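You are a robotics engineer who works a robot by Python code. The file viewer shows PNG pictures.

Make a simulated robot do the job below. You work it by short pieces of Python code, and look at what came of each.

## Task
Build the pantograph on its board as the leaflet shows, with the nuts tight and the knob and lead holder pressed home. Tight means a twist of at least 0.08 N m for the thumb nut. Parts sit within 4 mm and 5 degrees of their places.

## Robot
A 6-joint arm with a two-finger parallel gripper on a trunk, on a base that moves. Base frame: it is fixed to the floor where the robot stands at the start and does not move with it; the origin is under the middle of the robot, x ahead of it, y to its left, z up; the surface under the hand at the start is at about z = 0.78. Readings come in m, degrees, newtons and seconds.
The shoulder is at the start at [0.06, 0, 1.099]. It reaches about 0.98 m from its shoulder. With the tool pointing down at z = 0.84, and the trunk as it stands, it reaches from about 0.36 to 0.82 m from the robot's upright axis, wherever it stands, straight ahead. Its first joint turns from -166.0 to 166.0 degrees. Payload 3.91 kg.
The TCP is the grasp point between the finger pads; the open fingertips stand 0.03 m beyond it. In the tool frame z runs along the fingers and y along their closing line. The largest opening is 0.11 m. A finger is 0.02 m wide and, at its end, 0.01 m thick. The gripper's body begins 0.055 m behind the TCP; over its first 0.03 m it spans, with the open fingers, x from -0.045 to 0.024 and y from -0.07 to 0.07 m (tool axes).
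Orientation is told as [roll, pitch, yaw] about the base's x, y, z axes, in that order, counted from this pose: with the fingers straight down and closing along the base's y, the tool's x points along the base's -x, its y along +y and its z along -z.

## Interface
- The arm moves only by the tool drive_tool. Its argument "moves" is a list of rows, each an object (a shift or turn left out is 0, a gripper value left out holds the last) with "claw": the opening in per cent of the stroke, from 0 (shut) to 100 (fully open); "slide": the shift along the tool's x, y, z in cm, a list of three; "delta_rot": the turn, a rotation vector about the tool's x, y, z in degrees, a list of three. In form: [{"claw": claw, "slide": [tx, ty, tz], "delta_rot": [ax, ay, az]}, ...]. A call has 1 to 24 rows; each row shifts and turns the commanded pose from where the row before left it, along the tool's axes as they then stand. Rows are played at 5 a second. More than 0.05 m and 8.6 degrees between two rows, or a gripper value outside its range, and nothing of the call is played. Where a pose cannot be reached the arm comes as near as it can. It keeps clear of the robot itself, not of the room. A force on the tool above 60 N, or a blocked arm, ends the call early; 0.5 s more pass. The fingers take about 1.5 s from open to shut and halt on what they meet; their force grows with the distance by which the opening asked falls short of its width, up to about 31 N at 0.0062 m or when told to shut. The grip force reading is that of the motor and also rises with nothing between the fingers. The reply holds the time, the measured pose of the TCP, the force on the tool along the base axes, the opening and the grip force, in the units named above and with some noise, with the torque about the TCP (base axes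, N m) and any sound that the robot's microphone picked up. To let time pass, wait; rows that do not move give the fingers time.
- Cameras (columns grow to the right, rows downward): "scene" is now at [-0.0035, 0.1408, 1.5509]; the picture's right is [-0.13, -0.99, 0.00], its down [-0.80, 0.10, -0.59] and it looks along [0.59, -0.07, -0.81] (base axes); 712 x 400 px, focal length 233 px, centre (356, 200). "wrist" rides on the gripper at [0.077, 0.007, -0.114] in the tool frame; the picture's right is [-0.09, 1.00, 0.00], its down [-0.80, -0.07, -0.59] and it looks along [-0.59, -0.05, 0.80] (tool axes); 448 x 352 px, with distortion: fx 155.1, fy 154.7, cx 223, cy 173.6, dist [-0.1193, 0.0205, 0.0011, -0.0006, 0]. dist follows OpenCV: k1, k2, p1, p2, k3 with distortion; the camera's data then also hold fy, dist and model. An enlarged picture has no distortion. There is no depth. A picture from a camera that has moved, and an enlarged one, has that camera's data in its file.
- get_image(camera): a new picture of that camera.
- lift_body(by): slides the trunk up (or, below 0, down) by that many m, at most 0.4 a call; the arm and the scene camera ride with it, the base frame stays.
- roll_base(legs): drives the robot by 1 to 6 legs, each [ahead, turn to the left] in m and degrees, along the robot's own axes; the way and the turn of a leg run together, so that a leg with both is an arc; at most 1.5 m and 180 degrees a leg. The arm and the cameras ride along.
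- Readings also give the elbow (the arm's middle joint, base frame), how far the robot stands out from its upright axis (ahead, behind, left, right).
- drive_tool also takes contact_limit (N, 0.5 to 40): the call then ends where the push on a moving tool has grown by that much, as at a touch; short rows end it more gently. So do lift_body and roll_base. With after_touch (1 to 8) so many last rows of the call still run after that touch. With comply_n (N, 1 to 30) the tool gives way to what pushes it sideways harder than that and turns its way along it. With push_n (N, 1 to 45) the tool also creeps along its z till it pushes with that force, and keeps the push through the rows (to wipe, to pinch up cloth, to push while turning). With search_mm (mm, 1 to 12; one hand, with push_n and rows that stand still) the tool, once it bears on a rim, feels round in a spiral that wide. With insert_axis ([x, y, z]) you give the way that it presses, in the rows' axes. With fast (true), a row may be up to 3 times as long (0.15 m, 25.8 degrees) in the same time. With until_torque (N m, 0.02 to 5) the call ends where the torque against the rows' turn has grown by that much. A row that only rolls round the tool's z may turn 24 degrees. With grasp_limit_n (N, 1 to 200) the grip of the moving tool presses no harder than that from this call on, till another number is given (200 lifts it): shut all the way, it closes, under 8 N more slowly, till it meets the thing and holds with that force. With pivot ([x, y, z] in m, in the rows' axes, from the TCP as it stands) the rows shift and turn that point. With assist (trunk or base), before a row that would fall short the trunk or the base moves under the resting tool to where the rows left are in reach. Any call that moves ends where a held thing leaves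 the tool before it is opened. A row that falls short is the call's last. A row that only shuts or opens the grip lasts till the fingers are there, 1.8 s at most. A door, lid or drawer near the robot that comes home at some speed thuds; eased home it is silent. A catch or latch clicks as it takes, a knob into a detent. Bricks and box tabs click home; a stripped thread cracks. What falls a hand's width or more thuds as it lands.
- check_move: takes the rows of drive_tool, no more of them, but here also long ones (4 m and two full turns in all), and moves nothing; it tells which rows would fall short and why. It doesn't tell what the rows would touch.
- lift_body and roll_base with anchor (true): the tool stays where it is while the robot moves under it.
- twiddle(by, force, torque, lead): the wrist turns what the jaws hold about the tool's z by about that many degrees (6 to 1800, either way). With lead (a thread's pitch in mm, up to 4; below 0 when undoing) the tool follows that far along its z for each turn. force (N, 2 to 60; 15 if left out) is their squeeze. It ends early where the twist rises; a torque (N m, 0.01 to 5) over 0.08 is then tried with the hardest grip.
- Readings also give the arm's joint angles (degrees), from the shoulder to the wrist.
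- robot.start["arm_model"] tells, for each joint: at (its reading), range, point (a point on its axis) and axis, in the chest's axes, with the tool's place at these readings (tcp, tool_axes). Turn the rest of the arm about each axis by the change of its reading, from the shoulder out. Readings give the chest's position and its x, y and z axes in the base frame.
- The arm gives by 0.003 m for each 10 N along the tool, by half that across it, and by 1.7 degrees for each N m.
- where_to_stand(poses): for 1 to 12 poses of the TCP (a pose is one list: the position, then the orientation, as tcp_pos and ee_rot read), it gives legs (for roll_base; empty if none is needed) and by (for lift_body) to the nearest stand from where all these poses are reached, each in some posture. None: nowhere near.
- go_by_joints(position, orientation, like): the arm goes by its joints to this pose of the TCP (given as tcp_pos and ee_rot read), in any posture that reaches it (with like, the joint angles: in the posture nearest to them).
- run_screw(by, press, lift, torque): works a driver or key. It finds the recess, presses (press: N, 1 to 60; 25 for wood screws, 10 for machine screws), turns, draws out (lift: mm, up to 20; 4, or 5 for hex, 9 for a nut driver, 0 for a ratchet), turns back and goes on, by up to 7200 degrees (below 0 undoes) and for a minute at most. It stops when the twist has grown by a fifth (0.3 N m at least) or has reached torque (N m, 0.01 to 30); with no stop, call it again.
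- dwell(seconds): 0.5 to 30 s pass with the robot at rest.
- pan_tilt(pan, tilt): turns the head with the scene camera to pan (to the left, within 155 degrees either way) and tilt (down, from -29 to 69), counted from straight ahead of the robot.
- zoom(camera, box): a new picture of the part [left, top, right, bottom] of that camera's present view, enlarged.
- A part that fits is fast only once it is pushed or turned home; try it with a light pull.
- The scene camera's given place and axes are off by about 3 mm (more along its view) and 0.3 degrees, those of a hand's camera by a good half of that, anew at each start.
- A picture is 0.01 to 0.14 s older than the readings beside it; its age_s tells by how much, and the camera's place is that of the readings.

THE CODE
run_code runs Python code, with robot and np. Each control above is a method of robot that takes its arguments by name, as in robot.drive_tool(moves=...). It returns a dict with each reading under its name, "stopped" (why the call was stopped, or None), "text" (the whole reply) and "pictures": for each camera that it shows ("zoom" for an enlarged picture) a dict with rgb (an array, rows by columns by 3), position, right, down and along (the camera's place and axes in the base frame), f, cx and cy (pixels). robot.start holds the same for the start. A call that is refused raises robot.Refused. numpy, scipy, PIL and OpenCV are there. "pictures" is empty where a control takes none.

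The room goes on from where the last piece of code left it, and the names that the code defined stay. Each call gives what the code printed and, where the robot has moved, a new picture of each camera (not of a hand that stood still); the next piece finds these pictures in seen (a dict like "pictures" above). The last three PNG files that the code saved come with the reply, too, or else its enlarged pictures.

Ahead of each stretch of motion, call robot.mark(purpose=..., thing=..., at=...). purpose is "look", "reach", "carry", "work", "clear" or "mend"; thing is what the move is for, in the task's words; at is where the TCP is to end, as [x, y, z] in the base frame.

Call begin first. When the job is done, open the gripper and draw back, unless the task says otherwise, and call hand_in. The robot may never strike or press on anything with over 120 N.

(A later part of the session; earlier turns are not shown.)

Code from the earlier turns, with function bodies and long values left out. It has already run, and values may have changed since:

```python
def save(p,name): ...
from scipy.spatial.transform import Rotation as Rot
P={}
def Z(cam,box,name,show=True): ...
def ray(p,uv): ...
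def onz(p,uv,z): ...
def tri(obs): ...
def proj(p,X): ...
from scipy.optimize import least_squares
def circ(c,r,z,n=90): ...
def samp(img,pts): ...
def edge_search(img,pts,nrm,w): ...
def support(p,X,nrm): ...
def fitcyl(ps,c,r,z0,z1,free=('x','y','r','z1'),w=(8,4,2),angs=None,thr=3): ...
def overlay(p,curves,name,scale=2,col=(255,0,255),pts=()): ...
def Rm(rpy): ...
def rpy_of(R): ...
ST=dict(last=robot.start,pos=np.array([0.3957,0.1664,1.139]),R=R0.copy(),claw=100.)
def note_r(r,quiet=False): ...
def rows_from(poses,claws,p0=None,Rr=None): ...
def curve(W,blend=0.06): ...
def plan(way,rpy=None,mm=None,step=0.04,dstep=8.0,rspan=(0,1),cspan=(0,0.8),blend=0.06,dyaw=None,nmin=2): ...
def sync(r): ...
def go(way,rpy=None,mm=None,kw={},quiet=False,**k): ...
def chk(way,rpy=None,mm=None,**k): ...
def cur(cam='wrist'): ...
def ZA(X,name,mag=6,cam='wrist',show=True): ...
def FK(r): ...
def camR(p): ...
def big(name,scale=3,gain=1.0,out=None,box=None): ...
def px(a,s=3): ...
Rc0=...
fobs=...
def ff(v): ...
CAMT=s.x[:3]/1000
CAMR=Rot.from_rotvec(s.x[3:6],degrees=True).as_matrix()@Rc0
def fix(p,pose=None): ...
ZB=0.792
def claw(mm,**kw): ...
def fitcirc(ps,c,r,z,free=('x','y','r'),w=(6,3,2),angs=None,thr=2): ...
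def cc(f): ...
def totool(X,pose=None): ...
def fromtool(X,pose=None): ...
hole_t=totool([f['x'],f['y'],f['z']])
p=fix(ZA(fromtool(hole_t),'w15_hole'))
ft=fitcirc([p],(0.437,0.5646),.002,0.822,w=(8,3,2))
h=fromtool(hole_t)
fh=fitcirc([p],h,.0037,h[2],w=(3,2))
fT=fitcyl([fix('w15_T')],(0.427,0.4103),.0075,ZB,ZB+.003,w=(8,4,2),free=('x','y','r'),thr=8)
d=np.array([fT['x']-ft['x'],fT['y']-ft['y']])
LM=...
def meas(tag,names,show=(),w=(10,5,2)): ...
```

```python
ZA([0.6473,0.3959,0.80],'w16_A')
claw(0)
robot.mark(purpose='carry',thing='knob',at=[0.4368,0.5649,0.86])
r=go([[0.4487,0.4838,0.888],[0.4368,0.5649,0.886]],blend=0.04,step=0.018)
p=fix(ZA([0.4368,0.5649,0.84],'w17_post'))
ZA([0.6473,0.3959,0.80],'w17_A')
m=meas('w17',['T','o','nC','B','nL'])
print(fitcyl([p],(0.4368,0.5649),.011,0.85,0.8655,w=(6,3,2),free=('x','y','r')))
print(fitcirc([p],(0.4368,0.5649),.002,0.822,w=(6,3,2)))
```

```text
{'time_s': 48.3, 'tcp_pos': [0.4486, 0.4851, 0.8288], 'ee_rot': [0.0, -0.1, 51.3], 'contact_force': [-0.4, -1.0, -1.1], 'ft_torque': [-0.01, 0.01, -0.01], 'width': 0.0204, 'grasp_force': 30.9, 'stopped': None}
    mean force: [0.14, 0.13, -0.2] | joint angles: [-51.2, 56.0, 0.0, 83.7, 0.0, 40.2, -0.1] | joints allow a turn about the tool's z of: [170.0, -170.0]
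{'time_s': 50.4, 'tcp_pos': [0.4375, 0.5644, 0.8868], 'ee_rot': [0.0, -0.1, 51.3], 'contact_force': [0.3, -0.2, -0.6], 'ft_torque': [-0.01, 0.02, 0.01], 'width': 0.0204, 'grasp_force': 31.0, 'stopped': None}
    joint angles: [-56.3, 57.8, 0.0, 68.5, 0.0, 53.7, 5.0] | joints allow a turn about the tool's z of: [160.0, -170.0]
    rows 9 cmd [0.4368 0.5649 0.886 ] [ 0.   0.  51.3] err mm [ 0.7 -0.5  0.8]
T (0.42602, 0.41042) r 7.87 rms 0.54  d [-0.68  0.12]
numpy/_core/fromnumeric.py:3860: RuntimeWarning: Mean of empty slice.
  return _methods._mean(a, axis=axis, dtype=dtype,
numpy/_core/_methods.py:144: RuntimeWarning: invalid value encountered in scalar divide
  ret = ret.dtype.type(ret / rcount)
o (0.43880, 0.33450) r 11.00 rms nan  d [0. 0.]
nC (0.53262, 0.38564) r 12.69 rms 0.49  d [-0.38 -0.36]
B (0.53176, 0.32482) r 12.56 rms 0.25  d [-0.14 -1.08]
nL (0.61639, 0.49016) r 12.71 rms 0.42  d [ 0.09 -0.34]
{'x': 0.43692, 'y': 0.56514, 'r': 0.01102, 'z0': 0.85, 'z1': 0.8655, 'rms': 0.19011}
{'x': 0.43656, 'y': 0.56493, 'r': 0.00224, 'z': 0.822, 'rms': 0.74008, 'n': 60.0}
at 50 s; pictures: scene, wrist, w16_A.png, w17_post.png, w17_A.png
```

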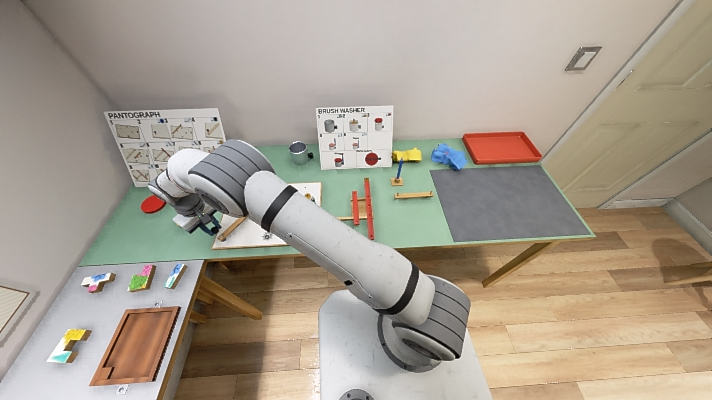

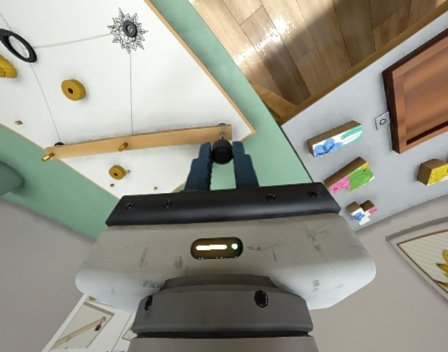

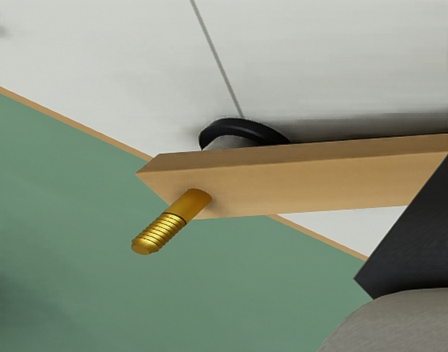

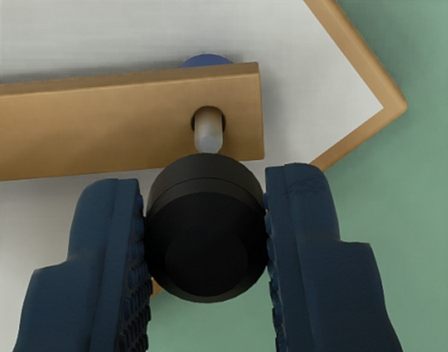

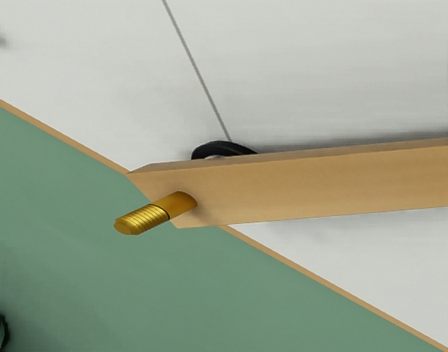

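```python
f=fitcirc([p],(0.43656,0.56493),.002,0.822,w=(2,1.5),free=('x','y'),thr=1);print(f)
def ovl(p,curves,name,ctr,half=60,scale=6,gamma=1.0):
    q=dict(p);u,v=np.round(proj(p,ctr)).astype(int);u0,v0=max(u-half,0),max(v-half,0)
    im=p['rgb'][v0:v+half,u0:u+half];q['rgb']=(255*(im/255.)**(1/gamma)).astype(np.uint8);q['cx']=p['cx']-u0;q['cy']=p['cy']-v0
    overlay(q,curves,name,scale)
c=(f['x'],f['y']);ovl(p,[circ(c,.002,.822),circ(c,.003,.81)],'a',[*c,0.818],50,8)
A=LM['A'][0];ovl(fix('w17_A'),[circ(A,.0125,ZB),circ(A,.0125,ZB+.003),circ(A,.003,.81),circ(A,.002,.828)],'b',[*A,0.81],100,4)
```

```text
{'x': 0.43632, 'y': 0.56498, 'r': 0.002, 'z': 0.822, 'rms': 0.22504, 'n': 60.0}
at 50 s; pictures: a.png, b.png
```

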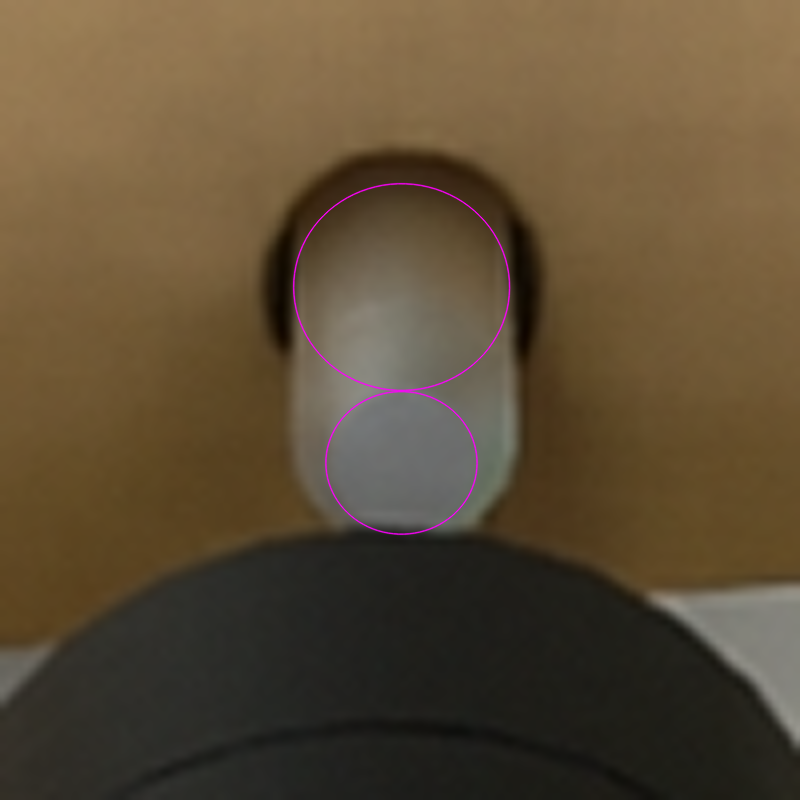

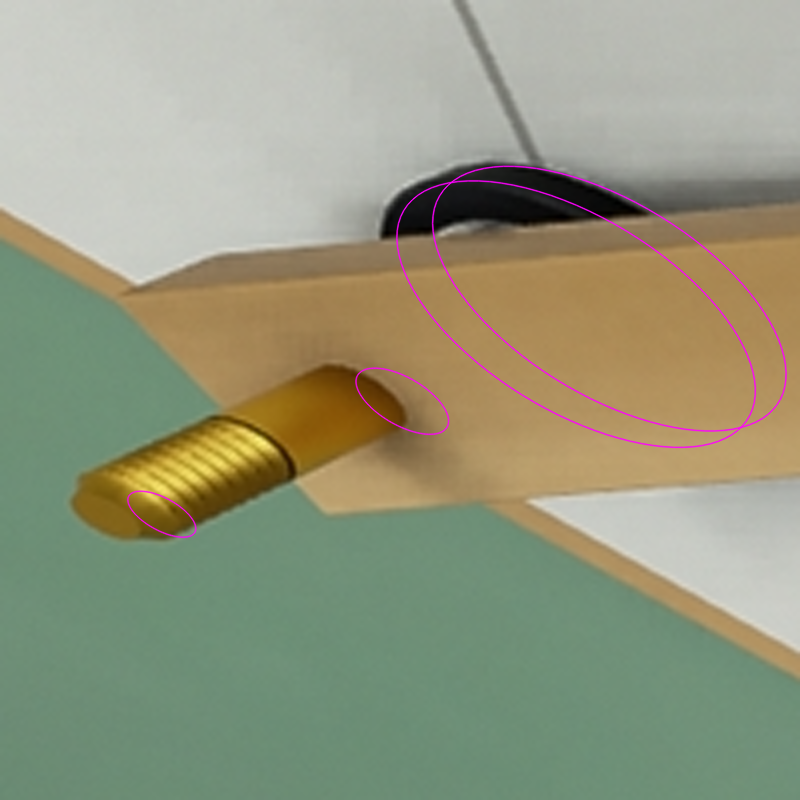

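```python
import warnings,re;warnings.filterwarnings('ignore')
# landmark: xy, r, z0, z1 (over board), first view, last view
LMS=dict(T=[[0.4267,0.4103],.0075,0,.003,0,99],B=[[0.5319,0.3255],.0125,0,.003,0,99],A=[[0.6473,0.3959],.0125,0,.003,0,12],
 O=[[0.4368,0.5649],.002,.03,.03,4,17],blue=[[0.4383,0.2865],.009,0,.0113,0,2],o0=[[0.476,0.3907],.011,0,.0113,0,8],o=[[0.4388,0.3345],.011,0,.0113,10,999],
 k0=[[0.5278,0.477],.011,0,.0155,0,6],knob=[[0.4487,0.4838],.011,0,.0155,8,16],
 nC=[[0.533,0.386],.0126,0,.0098,0,999],nL=[[0.6163,0.4905],.0126,0,.0098,0,999],nR1=[[0.5694,0.3108],.0126,0,.0098,0,999],nR2=[[0.5914,0.2635],.0126,0,.0098,0,999])
OBS={};DONE=set()
def vid(n):
    m=re.match(r'w(\d+)_',n);return int(m.group(1)) if m else None
def harvest():
    for n in list(P):
        v=vid(n)
        if v is None or n in DONE: continue
        DONE.add(n);p=fix(n)
        for k,(c,r_,a,b,v0,v1) in LMS.items():
            if not v0<=v<=v1: continue
            X=np.vstack([circ(c,r_,ZB+a),circ(c,r_,ZB+b)])
            if ((X-p['position'])@p['along']).min()<0.02: continue
            q=proj(p,X)
            if q.min()<8 or q[:,0].max()>440 or q[:,1].max()>344: continue
            sc=p['f']/((X.mean(0)-p['position'])@p['along'])/1000
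            w0=min(2.2*sc,0.8*r_*1000*sc)
            f=fitcyl([p],c,r_,ZB+a,ZB+b,w=(w0,w0/2,2,1.5),free=('x','y','r'),thr=4)
            if not(f['rms']<(0.7 if k[0] in 'nT' else 0.35)) or abs(f['r']/r_-1)>0.03: continue
            uv=proj(p,[f['x'],f['y'],ZB+(a+b)/2])
            if (v,k) not in OBS or OBS[(v,k)][2]<p['f']: OBS[(v,k)]=(n,uv,p['f'])
harvest()
SOBS={}
for k,(c,r_,a,b,v0,v1) in LMS.items():
    if v0==0:
        f=fitcyl([P['s0_board']],np.array(c)-[.0014,.0003],r_,ZB+a,ZB+b,w=(4,2,1.5),free=('x','y','r'));SOBS[k]=proj(P['s0_board'],[f['x'],f['y'],ZB+(a+b)/2])
f=fitcyl([P['s0_board']],(0.4356,0.5639),.003,ZB,ZB+.029,w=(3,2),free=('x','y','r'));SOBS['O']=proj(P['s0_board'],[f['x'],f['y'],ZB+.03])
def bundle(verbose=True):
    views=sorted({v for v,k in OBS});names=list(LMS)
    x0=np.r_[CAMT*1000,Rot.from_matrix(CAMR@Rc0.T).as_rotvec(degrees=True),1.0,9.64,30.,ZB*1000,np.zeros(6),np.concatenate([np.array(LMS[k][0])*1000 for k in names]),np.zeros(6*len(views))]
    def un(x):
        return x[:3]/1000,Rot.from_rotvec(x[3:6],degrees=True).as_matrix()@Rc0,x[9]/1000,{k:x[16+2*i:18+2*i]/1000 for i,k in enumerate(names)},{v:x[16+2*len(names)+6*i:][:6] for i,v in enumerate(views)}
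    def f(x):
        t,R,zb,L,D=un(x);out=[]
        for n,uv,sx,sy,w in fobs:
            X=R.T@(np.array([sx*x[7]/1000,sy*(w/2+x[6]/1000),x[8]/1000])-t);p=P[n]
            out+=list((np.array([p['cx'],p['cy']])+p['f']*X[:2]/X[2]-px(uv))/0.8)
        DR={v:Rot.from_rotvec(D[v][3:],degrees=True).as_matrix() for v in views}
        for (v,k),(n,uv,_) in OBS.items():
            p=P[n];xc,Rc=p['cmd'];Rt=DR[v]@Rc
            X=np.r_[L[k],zb+(LMS[k][2]+LMS[k][3])/2];X=R.T@(Rt.T@(X-xc-D[v][:3]/1000)-t)
            d=np.r_[(uv-[p['cx'],p['cy']])/p['f'],1];d/=np.linalg.norm(d)
            out+=list(np.cross(d,X)/(0.00006+0.0002*np.linalg.norm(X)))
        p=P['s0_board'];Rs=Rot.from_rotvec(x[13:16],degrees=True).as_matrix()@camR(p)
        for k,uv in SOBS.items():
            X=Rs.T@(np.r_[L[k],zb+(LMS[k][2]+LMS[k][3])/2]-p['position']-x[10:13]/1000)
            out+=list((np.array([p['cx'],p['cy']])+p['f']*X[:2]/X[2]-uv)/0.15)
        pr=[x[3:6]/0.2,[(x[8]-30)/1.0],x[10:13]/4,x[13:16]/0.3]+[np.r_[D[v][:3]/0.5,D[v][3:]/0.1] for v in views]
        return np.r_[out,np.concatenate(pr)]
    s=least_squares(f,x0,loss='soft_l1',f_scale=1.5);sd=np.sqrt(np.diag(np.linalg.pinv(s.jac.T@s.jac)))
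    t,R,zb,L,D=un(s.x)
    print('cam',s.x[:10],'\nsd ',sd[:10],'\nscene',s.x[10:16],'rms',np.sqrt(np.mean(s.fun**2)),np.abs(s.fun).max())
    if verbose:
        for v in views: print(v,D[v],[k for vv,k in OBS if vv==v])
        print({k:list(np.round(c,5)) for k,c in L.items()})
    return t,R,zb,L,D,s.x[10:16]
t,R,zb,L,D,SD=bundle()
for a,b in ('OA','OT','TB','AB'): d=L[b]-L[a];print(a,b,np.linalg.norm(d),np.degrees(np.arctan2(d[1],d[0])))
```

```text
cam [  77.3385    7.2108 -115.9772   -0.2084    0.0494   -0.0832    0.8916    9.6216   30.1577  791.4675] 
sd  [0.289  0.1751 1.0796 0.046  0.0599 0.0562 0.1593 0.0796 0.9856 1.1024] 
scene [-1.1292  1.3382  2.5836 -0.1258 -0.0439 -0.0355] rms 0.8933536169315954 10.054469315422615
0 [ 0.0261 -0.0582  0.4767  0.0425 -0.0955 -0.0026] ['T', 'blue', 'o0', 'nC', 'B', 'nR1', 'nR2', 'k0', 'nL']
1 [ 0.1143 -0.1647 -0.8918 -0.0018 -0.0034  0.0517] ['blue', 'T', 'o0', 'k0', 'nC']
2 [-0.0116 -0.057  -0.1356 -0.0227 -0.0074  0.031 ] ['blue', 'T', 'o0']
4 [-0.1002  0.2012  0.0581 -0.0014  0.001  -0.0207] ['T', 'o0', 'k0']
5 [ 0.0489 -0.7141 -0.3263 -0.2047  1.0054  0.1274] ['O', 'k0', 'o0']
6 [ 0.4456  0.3303 -0.1933  0.1152  0.0407  0.1246] ['k0', 'o0', 'O', 'T', 'B', 'nC', 'nR1', 'nR2']
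7 [-0.1622  0.0132  1.0232 -0.0585 -0.0229  0.05  ] ['o0', 'T', 'O']
8 [-0.3183  0.5048  0.5334 -0.0044  0.0058 -0.0239] ['o0', 'T', 'nR1', 'knob', 'O']
9 [-0.1301  0.21    0.6437  0.0688 -0.006   0.0433] ['T', 'knob']
13 [-0.706   0.0891 -0.7941  0.031   0.0019 -0.2291] ['O', 'T', 'nC', 'knob', 'o', 'nL', 'B']
14 [ 0.2637 -0.2966 -0.1107 -0.0208  0.012  -0.1981] ['O', 'T']
15 [-0.3454 -0.2555  0.6242 -0.0514  0.0502 -0.0632] ['O', 'T']
16 [ 0.4267  0.0973 -0.8333  0.0732  0.0317 -0.0058] ['knob', 'T', 'nC', 'B']
17 [ 0.3886 -0.0257 -0.0999  0.0591 -0.0283  0.0213] ['nC', 'B', 'nL']
{'T': [np.float64(0.42678), np.float64(0.41029)], 'B': [np.float64(0.53218), np.float64(0.32569)], 'A': [np.float64(0.64753), np.float64(0.39579)], 'O': [np.float64(0.43682), np.float64(0.56482)], 'blue': [np.float64(0.43821), np.float64(0.28645)], 'o0': [np.float64(0.47597), np.float64(0.39085)], 'o': [np.float64(0.43828), np.float64(0.33539)], 'k0': [np.float64(0.52793), np.float64(0.47709)], 'knob': [np.float64(0.4485), np.float64(0.48423)], 'nC': [np.float64(0.53306), np.float64(0.38614)], 'nL': [np.float64(0.61667), np.float64(0.49056)], 'nR1': [np.float64(0.56991), np.float64(0.31076)], 'nR2': [np.float64(0.59196), np.float64(0.26333)]}
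O A 0.27013172543222475 -38.735247488485015
O T 0.15485900910649172 -93.71442482323485
T B 0.13515086389125092 -38.75302104140667
A B 0.13498295642814687 -148.7101362212604
at 50 s; pictures: none, as the robot has not moved
```

```python
for k in [k for k in OBS if k[0]==5]: del OBS[k]
OBS[(17,'O')]=('w17_post',proj(fix('w17_post'),[0.43632,0.56498,0.822]),900)
t,R,zb,L,D,SD=bundle(False)
CAMT=t+[0,0,-(ZB-zb)];CAMR=R;print(CAMT,D[16],D[17])
for k in L: LMS[k][0]=list(L[k])
for k in LM: LM[k]=(list(L[k]),)+LM[k][1:]
def fixb(n):
    p=P[n];d=D[vid(n)];x,Rr=p['cmd']
    return fix(p,(x+d[:3]/1000,Rot.from_rotvec(d[3:],degrees=True).as_matrix()@Rr))
def fixs(p):
    if isinstance(p,str): p=P[p]
    q=dict(p);C=Rot.from_rotvec(SD[3:],degrees=True).as_matrix()@camR(p);q.update(position=p['position']+SD[:3]/1000+[0,0,ZB-zb],right=C[:,0],down=C[:,1],along=C[:,2]);return q
def bar(a,b,z0,z1,hw=.01,ext=.012):
    a,b=np.array(a[:2]),np.array(b[:2]);u=(b-a)/np.linalg.norm(b-a);n=np.array([-u[1],u[0]])
    c=[a-u*ext+n*hw,b+u*ext+n*hw,b+u*ext-n*hw,a-u*ext-n*hw]
    return [np.array([[*q,z] for q in c]) for z in (z0,z1)]
O,A,B,T=[L[k] for k in 'OABT']
cv_=bar(O,A,.804,.812)+[circ(A,.0125,ZB),circ(A,.0125,ZB+.003),circ(A,.003,.812),circ(A,.002,.830),circ(O,.002,.822),circ(O,.0036,.812),circ(O,.009,ZB)]
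overlay(fixb('w16_A'),cv_,'a',3);overlay(fixb('w17_post'),cv_,'b',3);overlay(fixs('s15_O'),cv_,'c',2)
```

```text
cam [  77.4968    7.1627 -115.9788   -0.2264    0.0016   -0.0856    0.9114    9.6296   30.1593  791.5363] 
sd  [0.2851 0.1746 1.0809 0.0459 0.0591 0.057  0.1581 0.0796 0.9865 1.1051] 
scene [-1.0141  1.4623  2.7005 -0.1377 -0.0373 -0.0314] rms 0.5651980402366141 3.588908051902167
[ 0.0775  0.0072 -0.1164] [ 0.4141  0.1012 -0.8079  0.0568  0.0269  0.0021] [ 0.3765 -0.2748 -0.2388  0.0457 -0.0348  0.0636]
at 50 s; pictures: a.png, b.png, c.png
```

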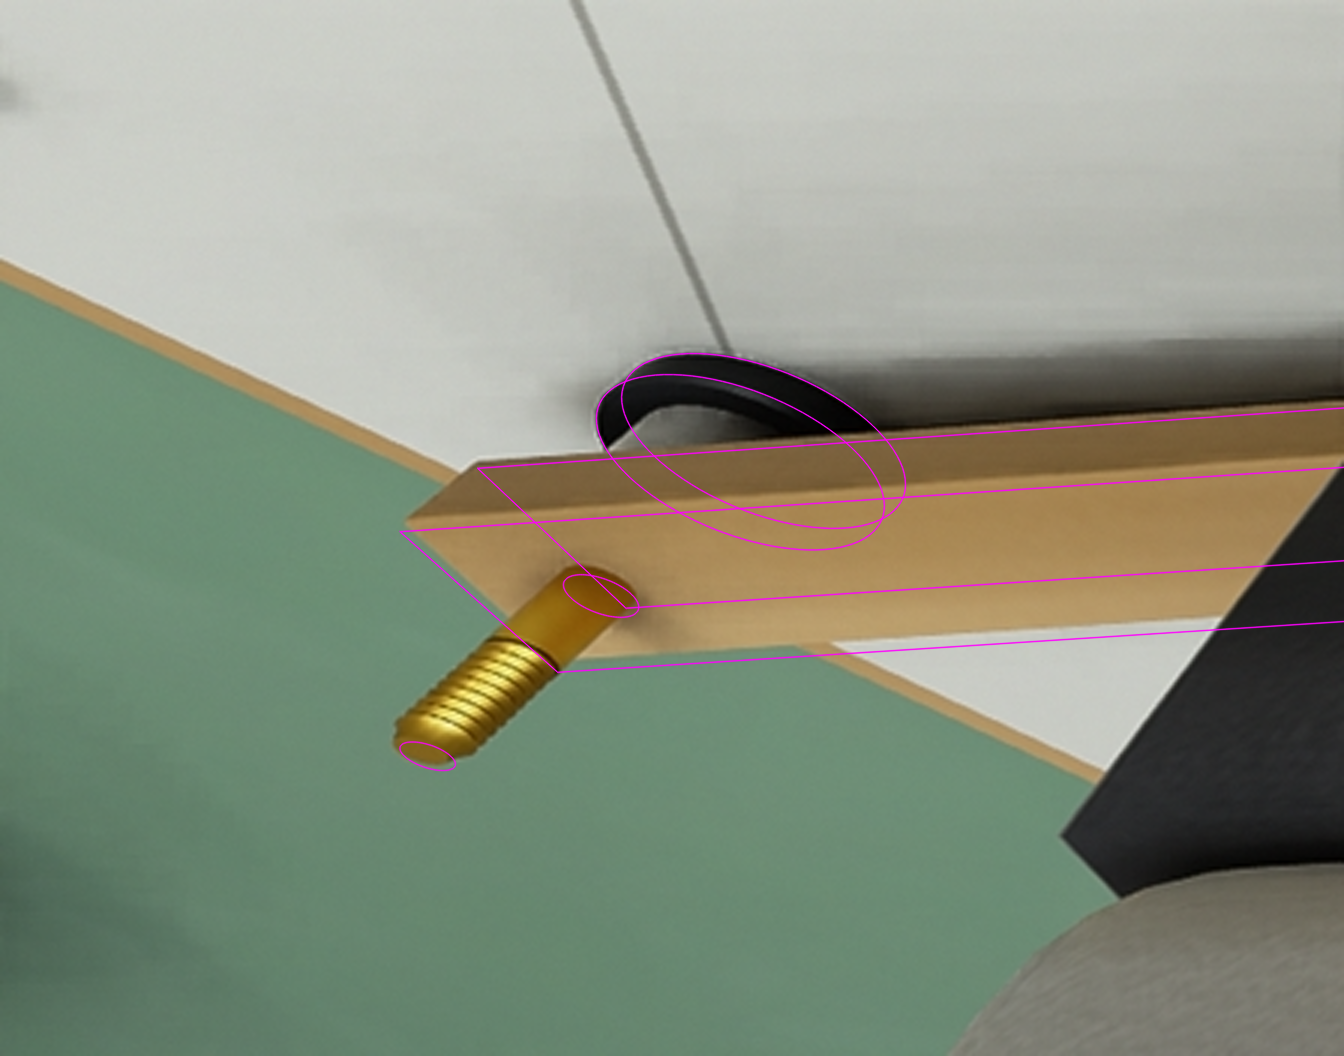

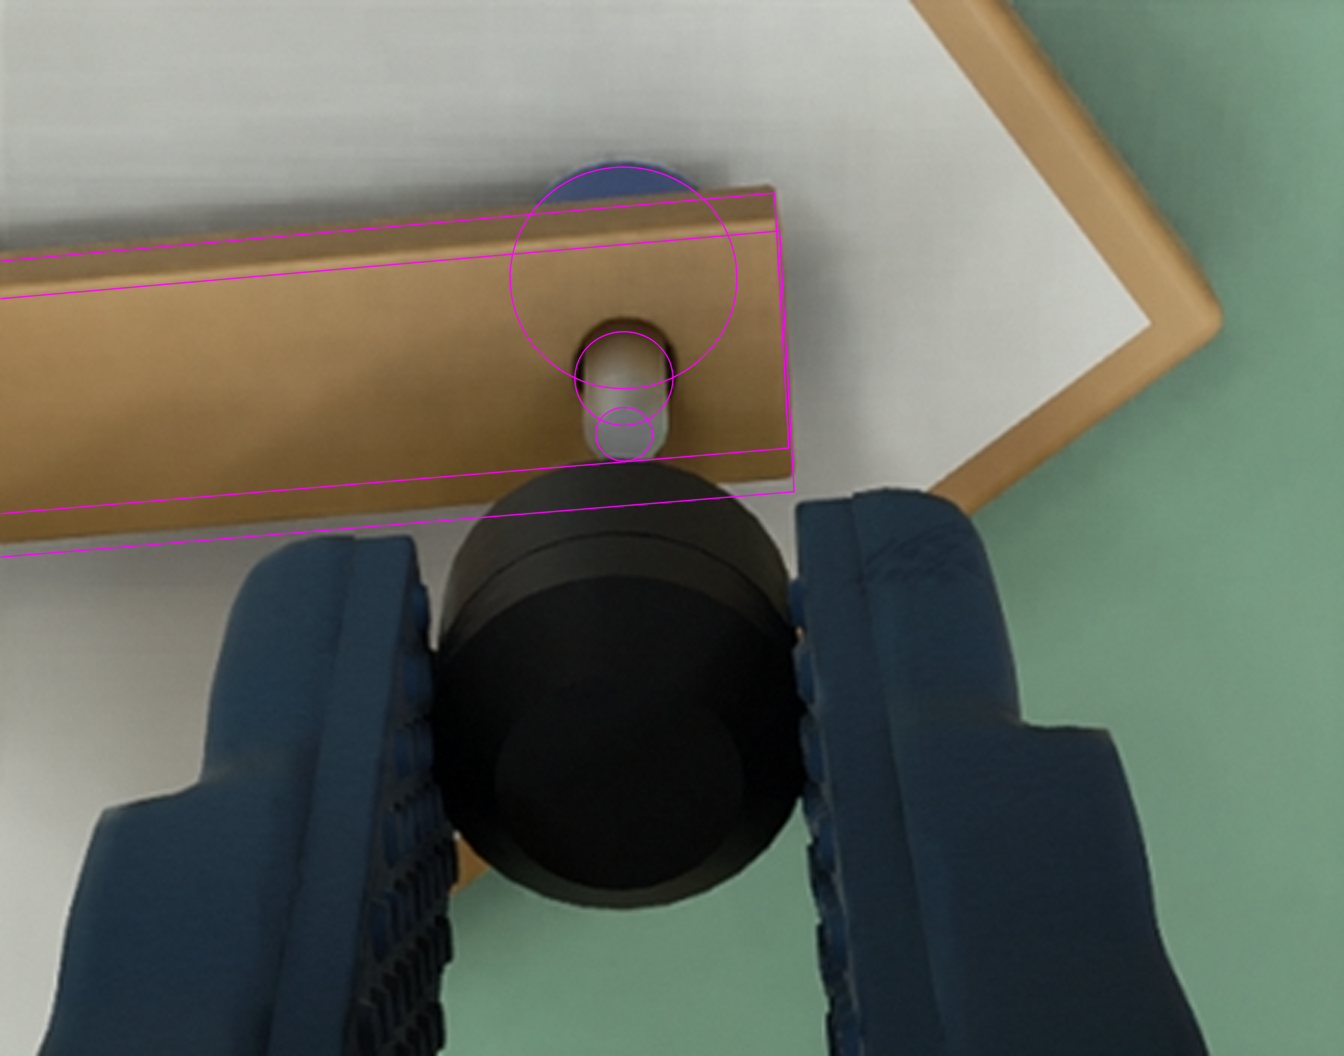

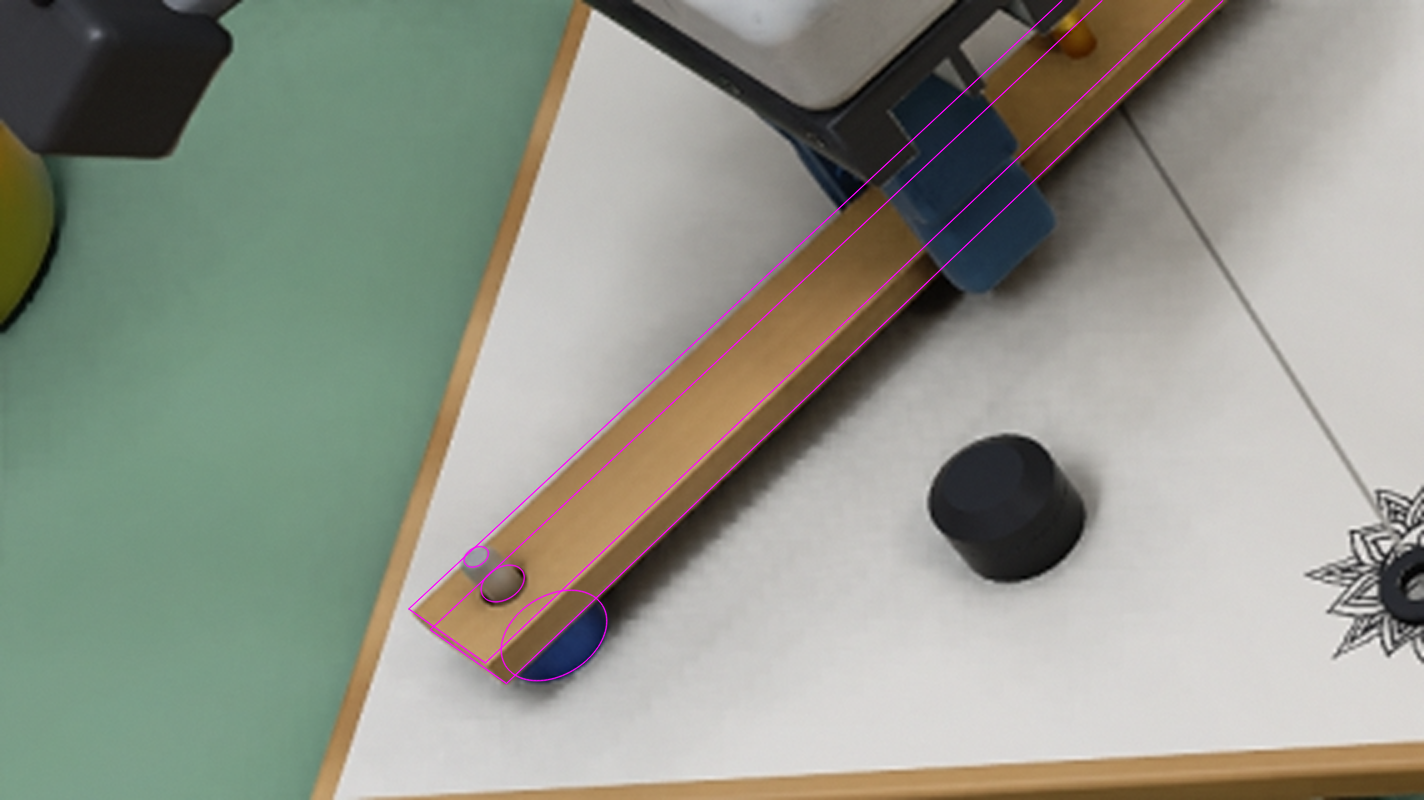

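```python
p=fix('w17_post')
fk=fitcyl([p],(0.4368,0.5649),.011,0.8508,0.8663,w=(6,3,2),free=('x','y','r'));fo=fitcirc([p],(0.4363,0.565),.002,0.8222,w=(2,1.5),free=('x','y'),thr=1)
d=np.array([fo['x']-fk['x'],fo['y']-fk['y']]);print(fk,fo,d*1000)
assert np.linalg.norm(d)<0.002
c=ST['pos'][:2]+d
r=go([[*c,0.875],[*c,0.861]],step=0.008)
m=meas('w18',['nC','nL','B'],w=(6,3,2));p=fix(ZA([*c,0.825],'w18_post',show=False))
print('corner',onz(fix('w17_post'),px((1151,323)),ZB))
overlay(p,bar(O,A,.804,.811)+[circ(O,.009,ZB)],'a',3,pts=[onz(fixb('w17_post'),px((1151,323)),ZB)])
```

```text
{'x': 0.43676, 'y': 0.56491, 'r': 0.01095, 'z0': 0.8508, 'z1': 0.8663, 'rms': 0.20333} {'x': 0.4363, 'y': 0.56507, 'r': 0.002, 'z': 0.8222, 'rms': 0.22397, 'n': 60.0} [-0.46  0.16]
{'time_s': 51.5, 'tcp_pos': [0.4365, 0.5654, 0.8623], 'ee_rot': [0.0, -0.1, 51.3], 'contact_force': [0.0, -0.3, -0.2], 'ft_torque': [0.01, -0.03, 0.01], 'width': 0.0204, 'grasp_force': 30.7, 'stopped': None}
    joint angles: [-56.3, 59.9, 0.0, 68.3, 0.0, 51.7, 5.0] | joints allow a turn about the tool's z of: [160.0, -170.0]
    rows 4 cmd [0.4363 0.5651 0.861 ] [ 0.   0.  51.3] err mm [0.16 0.34 1.3 ]
nC (0.53231, 0.38630) r 12.61 rms 0.64  d [-0.7195  0.1772]
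nL (0.61565, 0.49065) r 12.69 rms 0.50  d [-0.9471  0.1315]
B (0.53119, 0.32615) r 12.71 rms 0.38  d [-0.9708  0.46  ]
corner [0.4083 0.597  0.792 ]
at 52 s; pictures: scene, wrist, a.png
```

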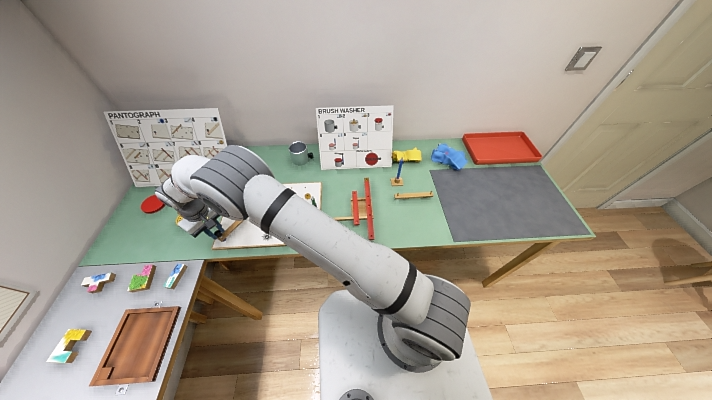

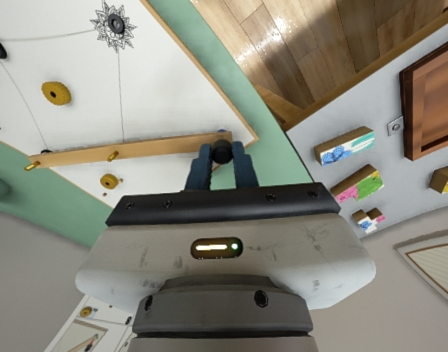

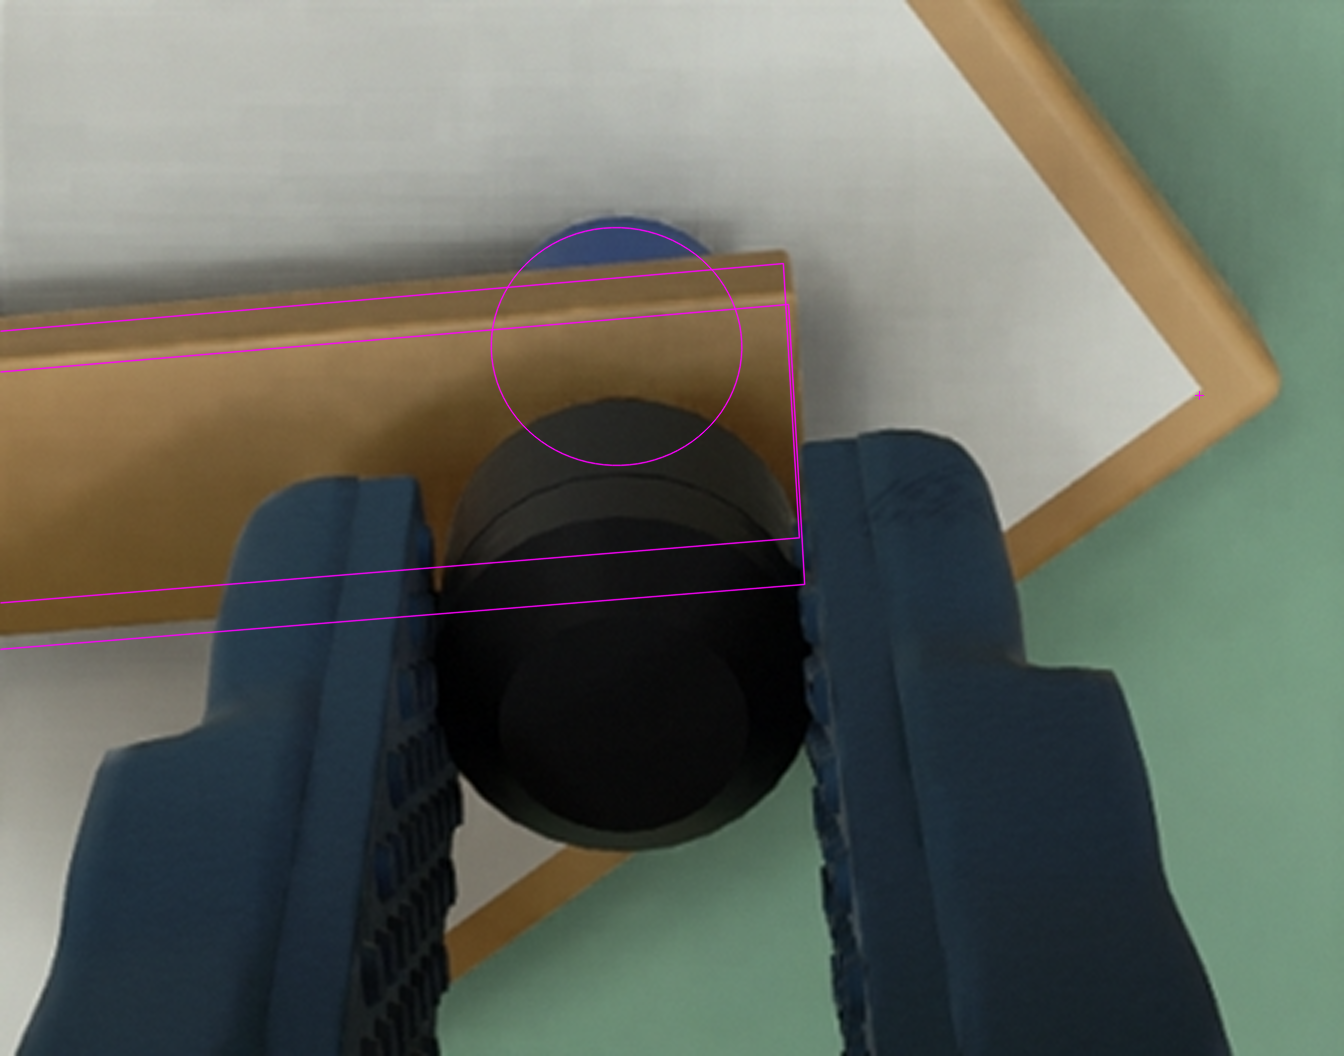

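```python
robot.mark(purpose='work',thing='knob',at=[0.4363,0.5648,0.846])
r=go([[0.4363,0.5648,0.858],[0.4363,0.5648,0.8445]],blend=0.001,step=0.002,kw=dict(contact_limit=6))
p=fix(ZA([*c,0.82],'w19_post'));ZA([*c,0.815],'s19_O',cam='scene',mag=14)
m=meas('w19',['nC','nL','T'],w=(8,3,2))
```

```text
{'time_s': 54.1, 'tcp_pos': [0.437, 0.565, 0.8478], 'ee_rot': [-0.1, -0.2, 51.3], 'contact_force': [-0.1, 2.5, 0.2], 'ft_torque': [0.01, -0.09, -0.06], 'width': 0.0204, 'grasp_force': 30.8, 'stopped': "stopped in row 11: the force on the tool changed by as much as was asked; the commanded pose now lies on the row's line, as far along as the tool got"}
    joint angles: [-56.3, 61.0, 0.0, 68.3, -0.1, 50.4, 5.2] | joints allow a turn about the tool's z of: [160.0, -170.0] | heard: snap | stopped in row 11: the force on the tool changed by as much as was asked; the commanded pose now lies on the row's line, as far along as the tool got
    rows 11 cmd [0.437  0.565  0.8478] [ 0.   0.  51.3] err mm [0. 0. 0.]
nC (0.53327, 0.38620) r 12.66 rms 0.74  d [0.2405 0.0772]
nL (0.61612, 0.49069) r 12.68 rms 0.45  d [-0.4771  0.1715]
T (0.42701, 0.41022) r 7.56 rms 0.39  d [ 0.2514 -0.0398]
at 54 s; pictures: scene, wrist, w19_post.png, s19_O.png
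```

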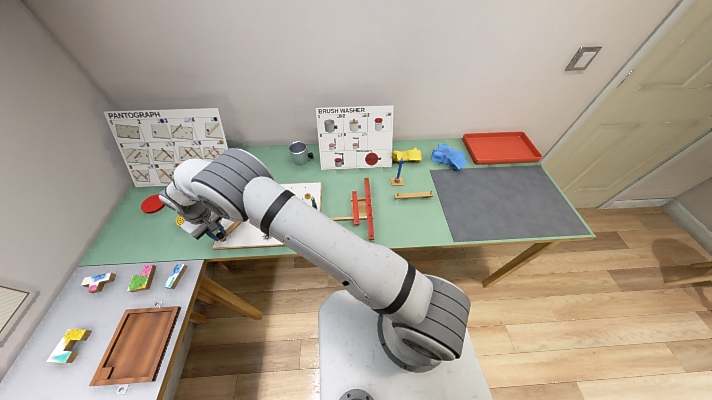

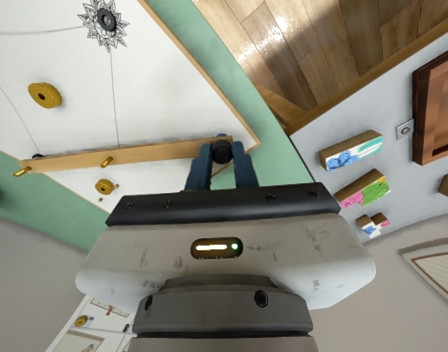

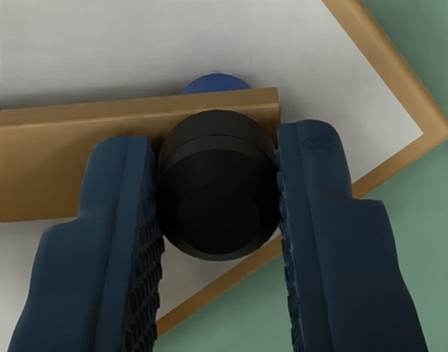

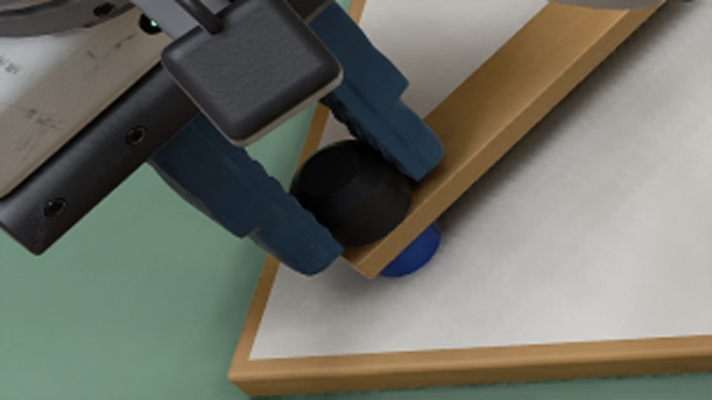

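```python
def dz(d,n=2,still=2,**kw):
    rows=[{'slide':[0,0,-d*100/n]}]*n+[{}]*still
    r=robot.drive_tool(moves=rows,**kw);note_r(r)
    if r['stopped']: sync(r)
    else: ST['pos']=ST['pos']+ST['R']@[0,0,-d]
    return r
r=dz(-0.004,3,2)
r=dz(0.0053,3,2)
p=fix(ZA([*c,0.82],'w20_post'));ZA([*c,0.815],'s20_O',cam='scene',mag=14)
m=meas('w20',['nC','nL','T'],w=(8,3,2))
```

```text
{'time_s': 55.2, 'tcp_pos': [0.437, 0.5649, 0.8478], 'ee_rot': [0.0, -0.3, 51.3], 'contact_force': [-0.6, 1.4, 5.9], 'ft_torque': [0.0, -0.06, 0.0], 'width': 0.0204, 'grasp_force': 30.8, 'stopped': None}
    mean force: [-0.96, 1.64, 6.64] | joint angles: [-56.3, 61.1, 0.0, 68.3, -0.1, 50.4, 5.1] | joints allow a turn about the tool's z of: [160.0, -170.0]
{'time_s': 56.3, 'tcp_pos': [0.437, 0.5649, 0.8479], 'ee_rot': [-0.1, -0.2, 51.3], 'contact_force': [-0.9, 3.4, -3.5], 'ft_torque': [0.03, -0.13, 0.0], 'width': 0.0204, 'grasp_force': 31.1, 'stopped': None}
    mean force: [0.16, 3.38, -2.91] | joint angles: [-56.3, 61.0, 0.0, 68.5, -0.2, 50.4, 5.2] | joints allow a turn about the tool's z of: [160.0, -170.0]
nC (0.53448, 0.38533) r 12.79 rms 0.74  d [ 1.4505 -0.7928]
nL (0.61799, 0.49058) r 12.75 rms 0.45  d [1.3929 0.0615]
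T (0.42731, 0.40988) r 7.95 rms 0.71  d [ 0.5514 -0.3798]
at 56 s; pictures: scene, wrist, w20_post.png, s20_O.png
```

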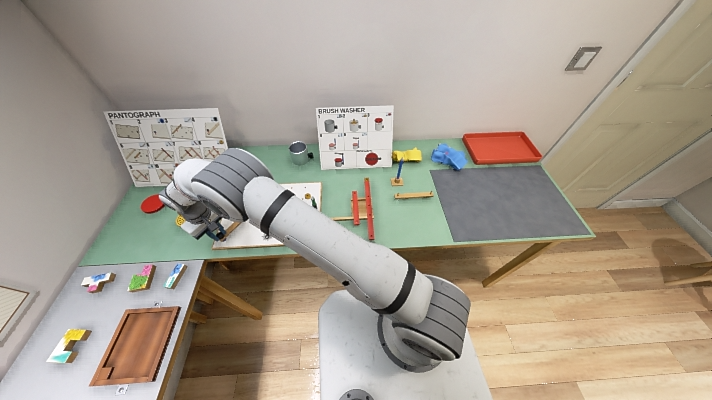

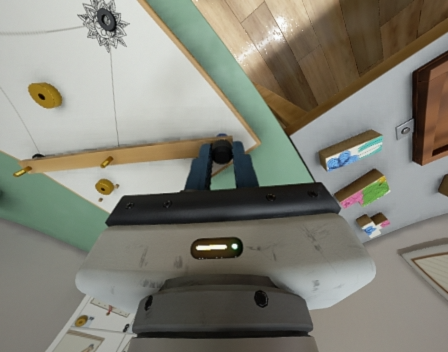

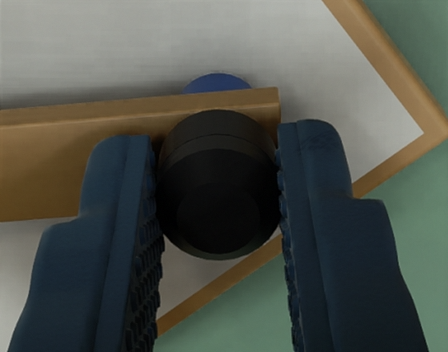

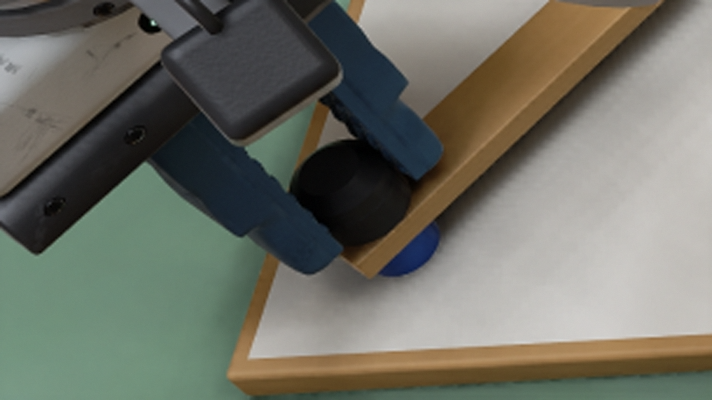

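```python
ST['pos']=np.array([0.4363,0.5648,0.8491])
def sync(r):
    ST['pos']=np.array([*ST['pos'][:2],r['tcp_pos'][2]],float)
b=fixs('s4_bars1');Fp=onz(b,(457,215),0.799);Tp=onz(b,(654.5,205.5),0.799);print(Fp,Tp,np.linalg.norm(Fp-Tp));u=(Fp-Tp)/np.linalg.norm(Fp-Tp);yaw=np.degrees(np.arctan2(u[1],u[0]));G=Tp+u*0.062;print(G,yaw)
robot.mark(purpose='clear',thing='knob',at=[0.4363,0.5648,0.93])
claw(36)
ZA([*O,0.82],'w21_post')
robot.mark(purpose='reach',thing='short wooden bar',at=[G[0],G[1],0.82])
r=go([[0.4363,0.5648,0.935],[G[0],G[1],0.935],[G[0],G[1],0.872]],[0,0,yaw],blend=0.05,step=0.046,rspan=(0.15,0.8))
ZA(Tp+[0,0,.01],'w22_tr');ZA(G,'w22_mid',mag=3)
```

```text
[ 0.5487 -0.1016  0.799 ] [ 0.54   -0.2368  0.799 ] 0.13548470878761162
[ 0.544  -0.1749  0.799 ] 86.28712598081083
{'time_s': 57.5, 'tcp_pos': [0.4371, 0.5658, 0.8495], 'ee_rot': [-0.3, -0.2, 51.3], 'contact_force': [0.1, -0.4, -0.7], 'ft_torque': [-0.02, 0.0, -0.01], 'width': 0.0357, 'grasp_force': 0.0, 'stopped': None}
    mean force: [-0.14, 0.24, -0.45] | joint angles: [-56.4, 61.0, 0.0, 68.3, -0.4, 50.6, 5.5] | joints allow a turn about the tool's z of: [160.0, -170.0]
{'time_s': 62.7, 'tcp_pos': [0.5447, -0.1744, 0.8734], 'ee_rot': [0.2, 0.1, 86.3], 'contact_force': [0.0, 0.2, 0.5], 'ft_torque': [-0.02, 0.01, 0.0], 'width': 0.0357, 'grasp_force': 0.1, 'stopped': None}
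    joint angles: [19.8, 41.1, 0.0, 107.7, -0.4, 31.3, -105.8] | joints allow a turn about the tool's z of: [280.0, -60.0]
    rows 24 cmd [ 0.544  -0.1749  0.872 ] [ 0.      0.     86.2871] err mm [0.7319 0.4899 1.4   ]
at 63 s; pictures: scene, wrist, w21_post.png, w22_tr.png, w22_mid.png
```

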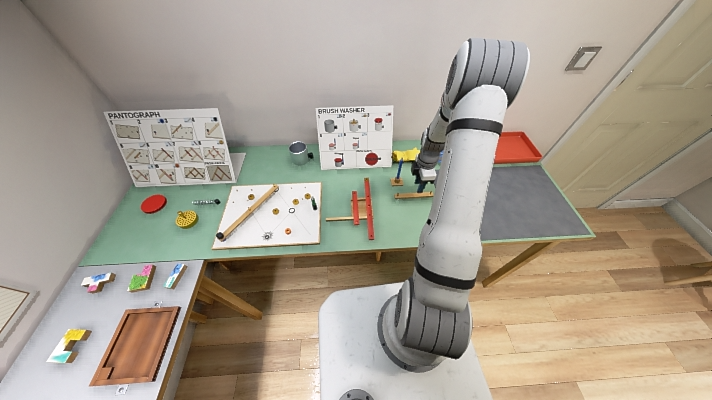

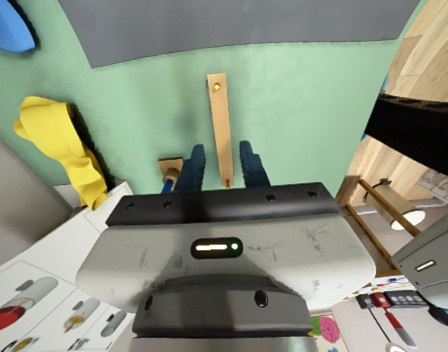

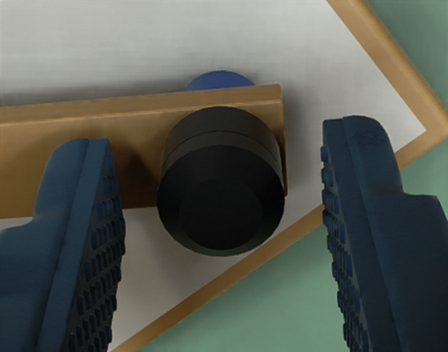

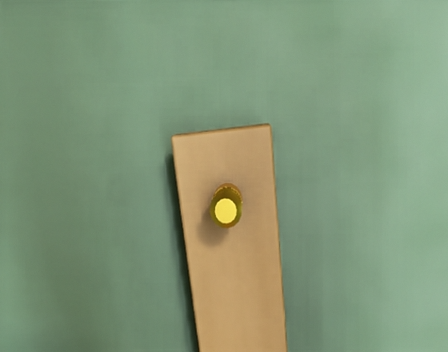

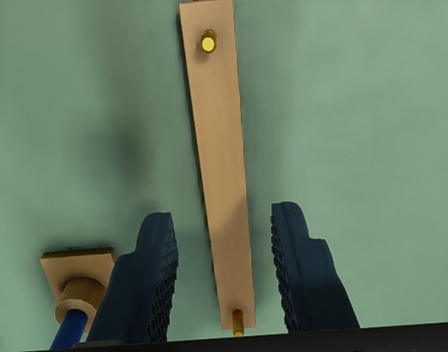

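```python
Z('scene',[208,184,326,250],'s22_board',False);s=fixs('s22_board')
print(P['s22_board']['position'],P['s0_board']['position'])
for k in ('T','B','nC','nL','nR1','nR2','o'):
    c,r_,a,b=LM[k];f=fitcyl([s],c,r_,ZB+a,ZB+b,w=(4,2,1.5),free=('x','y','r'));print(k,(np.array([f['x'],f['y']])-c)*1000)
print('knob',fitcyl([s],O,.011,.812,.8275,w=(3,2,1.5),free=('z0','z1')))
M=(O+A)/2
overlay(s,bar(O,A,.804,.811)+[circ(A,.002,.83),circ(M,.002,.83),circ(O,.011,.8115),circ(O,.011,.827)],'a',2)
def fitbar(ps,a,yaw,z,segs,w=(6,3,2),free=(0,1,2),hw=.01,pitch=0,ends=()):
    # a: reference point on centre line, top face; segs: ranges along the bar; ends: positions of end edges
    v0=np.array([a[0]*1000,a[1]*1000,yaw,z*1000,hw*1000,pitch],float)
    loc=[(s_,sg,0) for lo,hi in segs for s_ in np.arange(lo,hi,.002) for sg in(-1,1)]+[(e,t_,1) for e in ends for t_ in np.linspace(-.75,.75,9)]
    loc=np.array(loc)
    def X(v,ds=0,dn=0):
        y=np.radians(v[2]);u=np.array([np.cos(y),np.sin(y),np.tan(np.radians(v[5]))]);n=np.array([-np.sin(y),np.cos(y),0])
        return np.array([v[0],v[1],v[3]])/1000+(loc[:,0:1]+ds)*u+(loc[:,1:2]*v[4]/1000+dn)*n
    for ww in w:
        obs=[]
        for p in ps:
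            q=proj(p,X(v0));tg=np.where(loc[:,2:]==0,proj(p,X(v0,ds=1e-4)),proj(p,X(v0,dn=1e-4)))-q;tg/=np.linalg.norm(tg,axis=1)[:,None];n=tg[:,::-1]*[1,-1]
            e,g=edge_search(p['rgb'].astype(float),q,n,ww);H,Wd=p['rgb'].shape[:2]
            k=(g>3)&(q.min(1)>8)&(q[:,0]<Wd-8)&(q[:,1]<H-8);obs.append((p,e,n,k))
        def f(x):
            v=v0.copy();v[list(free)]=x
            return np.concatenate([((proj(p,X(v))-e)*n).sum(1)[k] for p,e,n,k in obs])
        s=least_squares(f,v0[list(free)],loss='soft_l1',f_scale=0.4);v0[list(free)]=s.x
    print('bar x,y,yaw,z,hw,pitch',v0,'rms %.2f n %d'%(np.median(np.abs(s.fun)),len(s.fun)));return v0
ZA(Fp-u*0.03,'w22_ft',show=False)
ps=[fix('w22_tr'),fix('w22_mid'),fix('w22_ft')]
v=fitbar(ps,Tp,yaw,0.7987,[(-.008,.14)],ends=(-.012,.147),w=(12,6,3,2))
v2=fitbar(ps,v[:2]/1000,v[2],0.7987,[(-.008,.14)],ends=(-.012,.147),w=(3,2),free=(0,1,2,3,5))
print(fitcirc(ps[:1],v[:2]/1000,.002,.818,w=(4,2)))
```

```text
[-0.0034  0.1406  1.5509] [-0.0035  0.1408  1.5509]
T [-0.0586  0.0802]
B [-0.1908  0.02  ]
nC [-0.1795  0.0372]
nL [-0.1671 -0.0285]
nR1 [-0.2879 -0.0956]
nR2 [-0.1621  0.0393]
o [-0.2348 -0.2971]
knob {'x': 0.43677, 'y': 0.56478, 'r': 0.011, 'z0': 0.81283, 'z1': 0.82797, 'rms': 0.23311}
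bar x,y,yaw,z,hw,pitch [ 540.1248 -234.1956   86.8087  798.7      10.        0.    ] rms 0.25 n 294
bar x,y,yaw,z,hw,pitch [ 540.2887 -234.1003   86.8622  795.5062   10.        1.1853] rms 0.20 n 294
{'x': 0.53989, 'y': -0.23448, 'r': 0.00203, 'z': 0.818, 'rms': 0.09402, 'n': 60.0}
at 63 s; pictures: a.png
```

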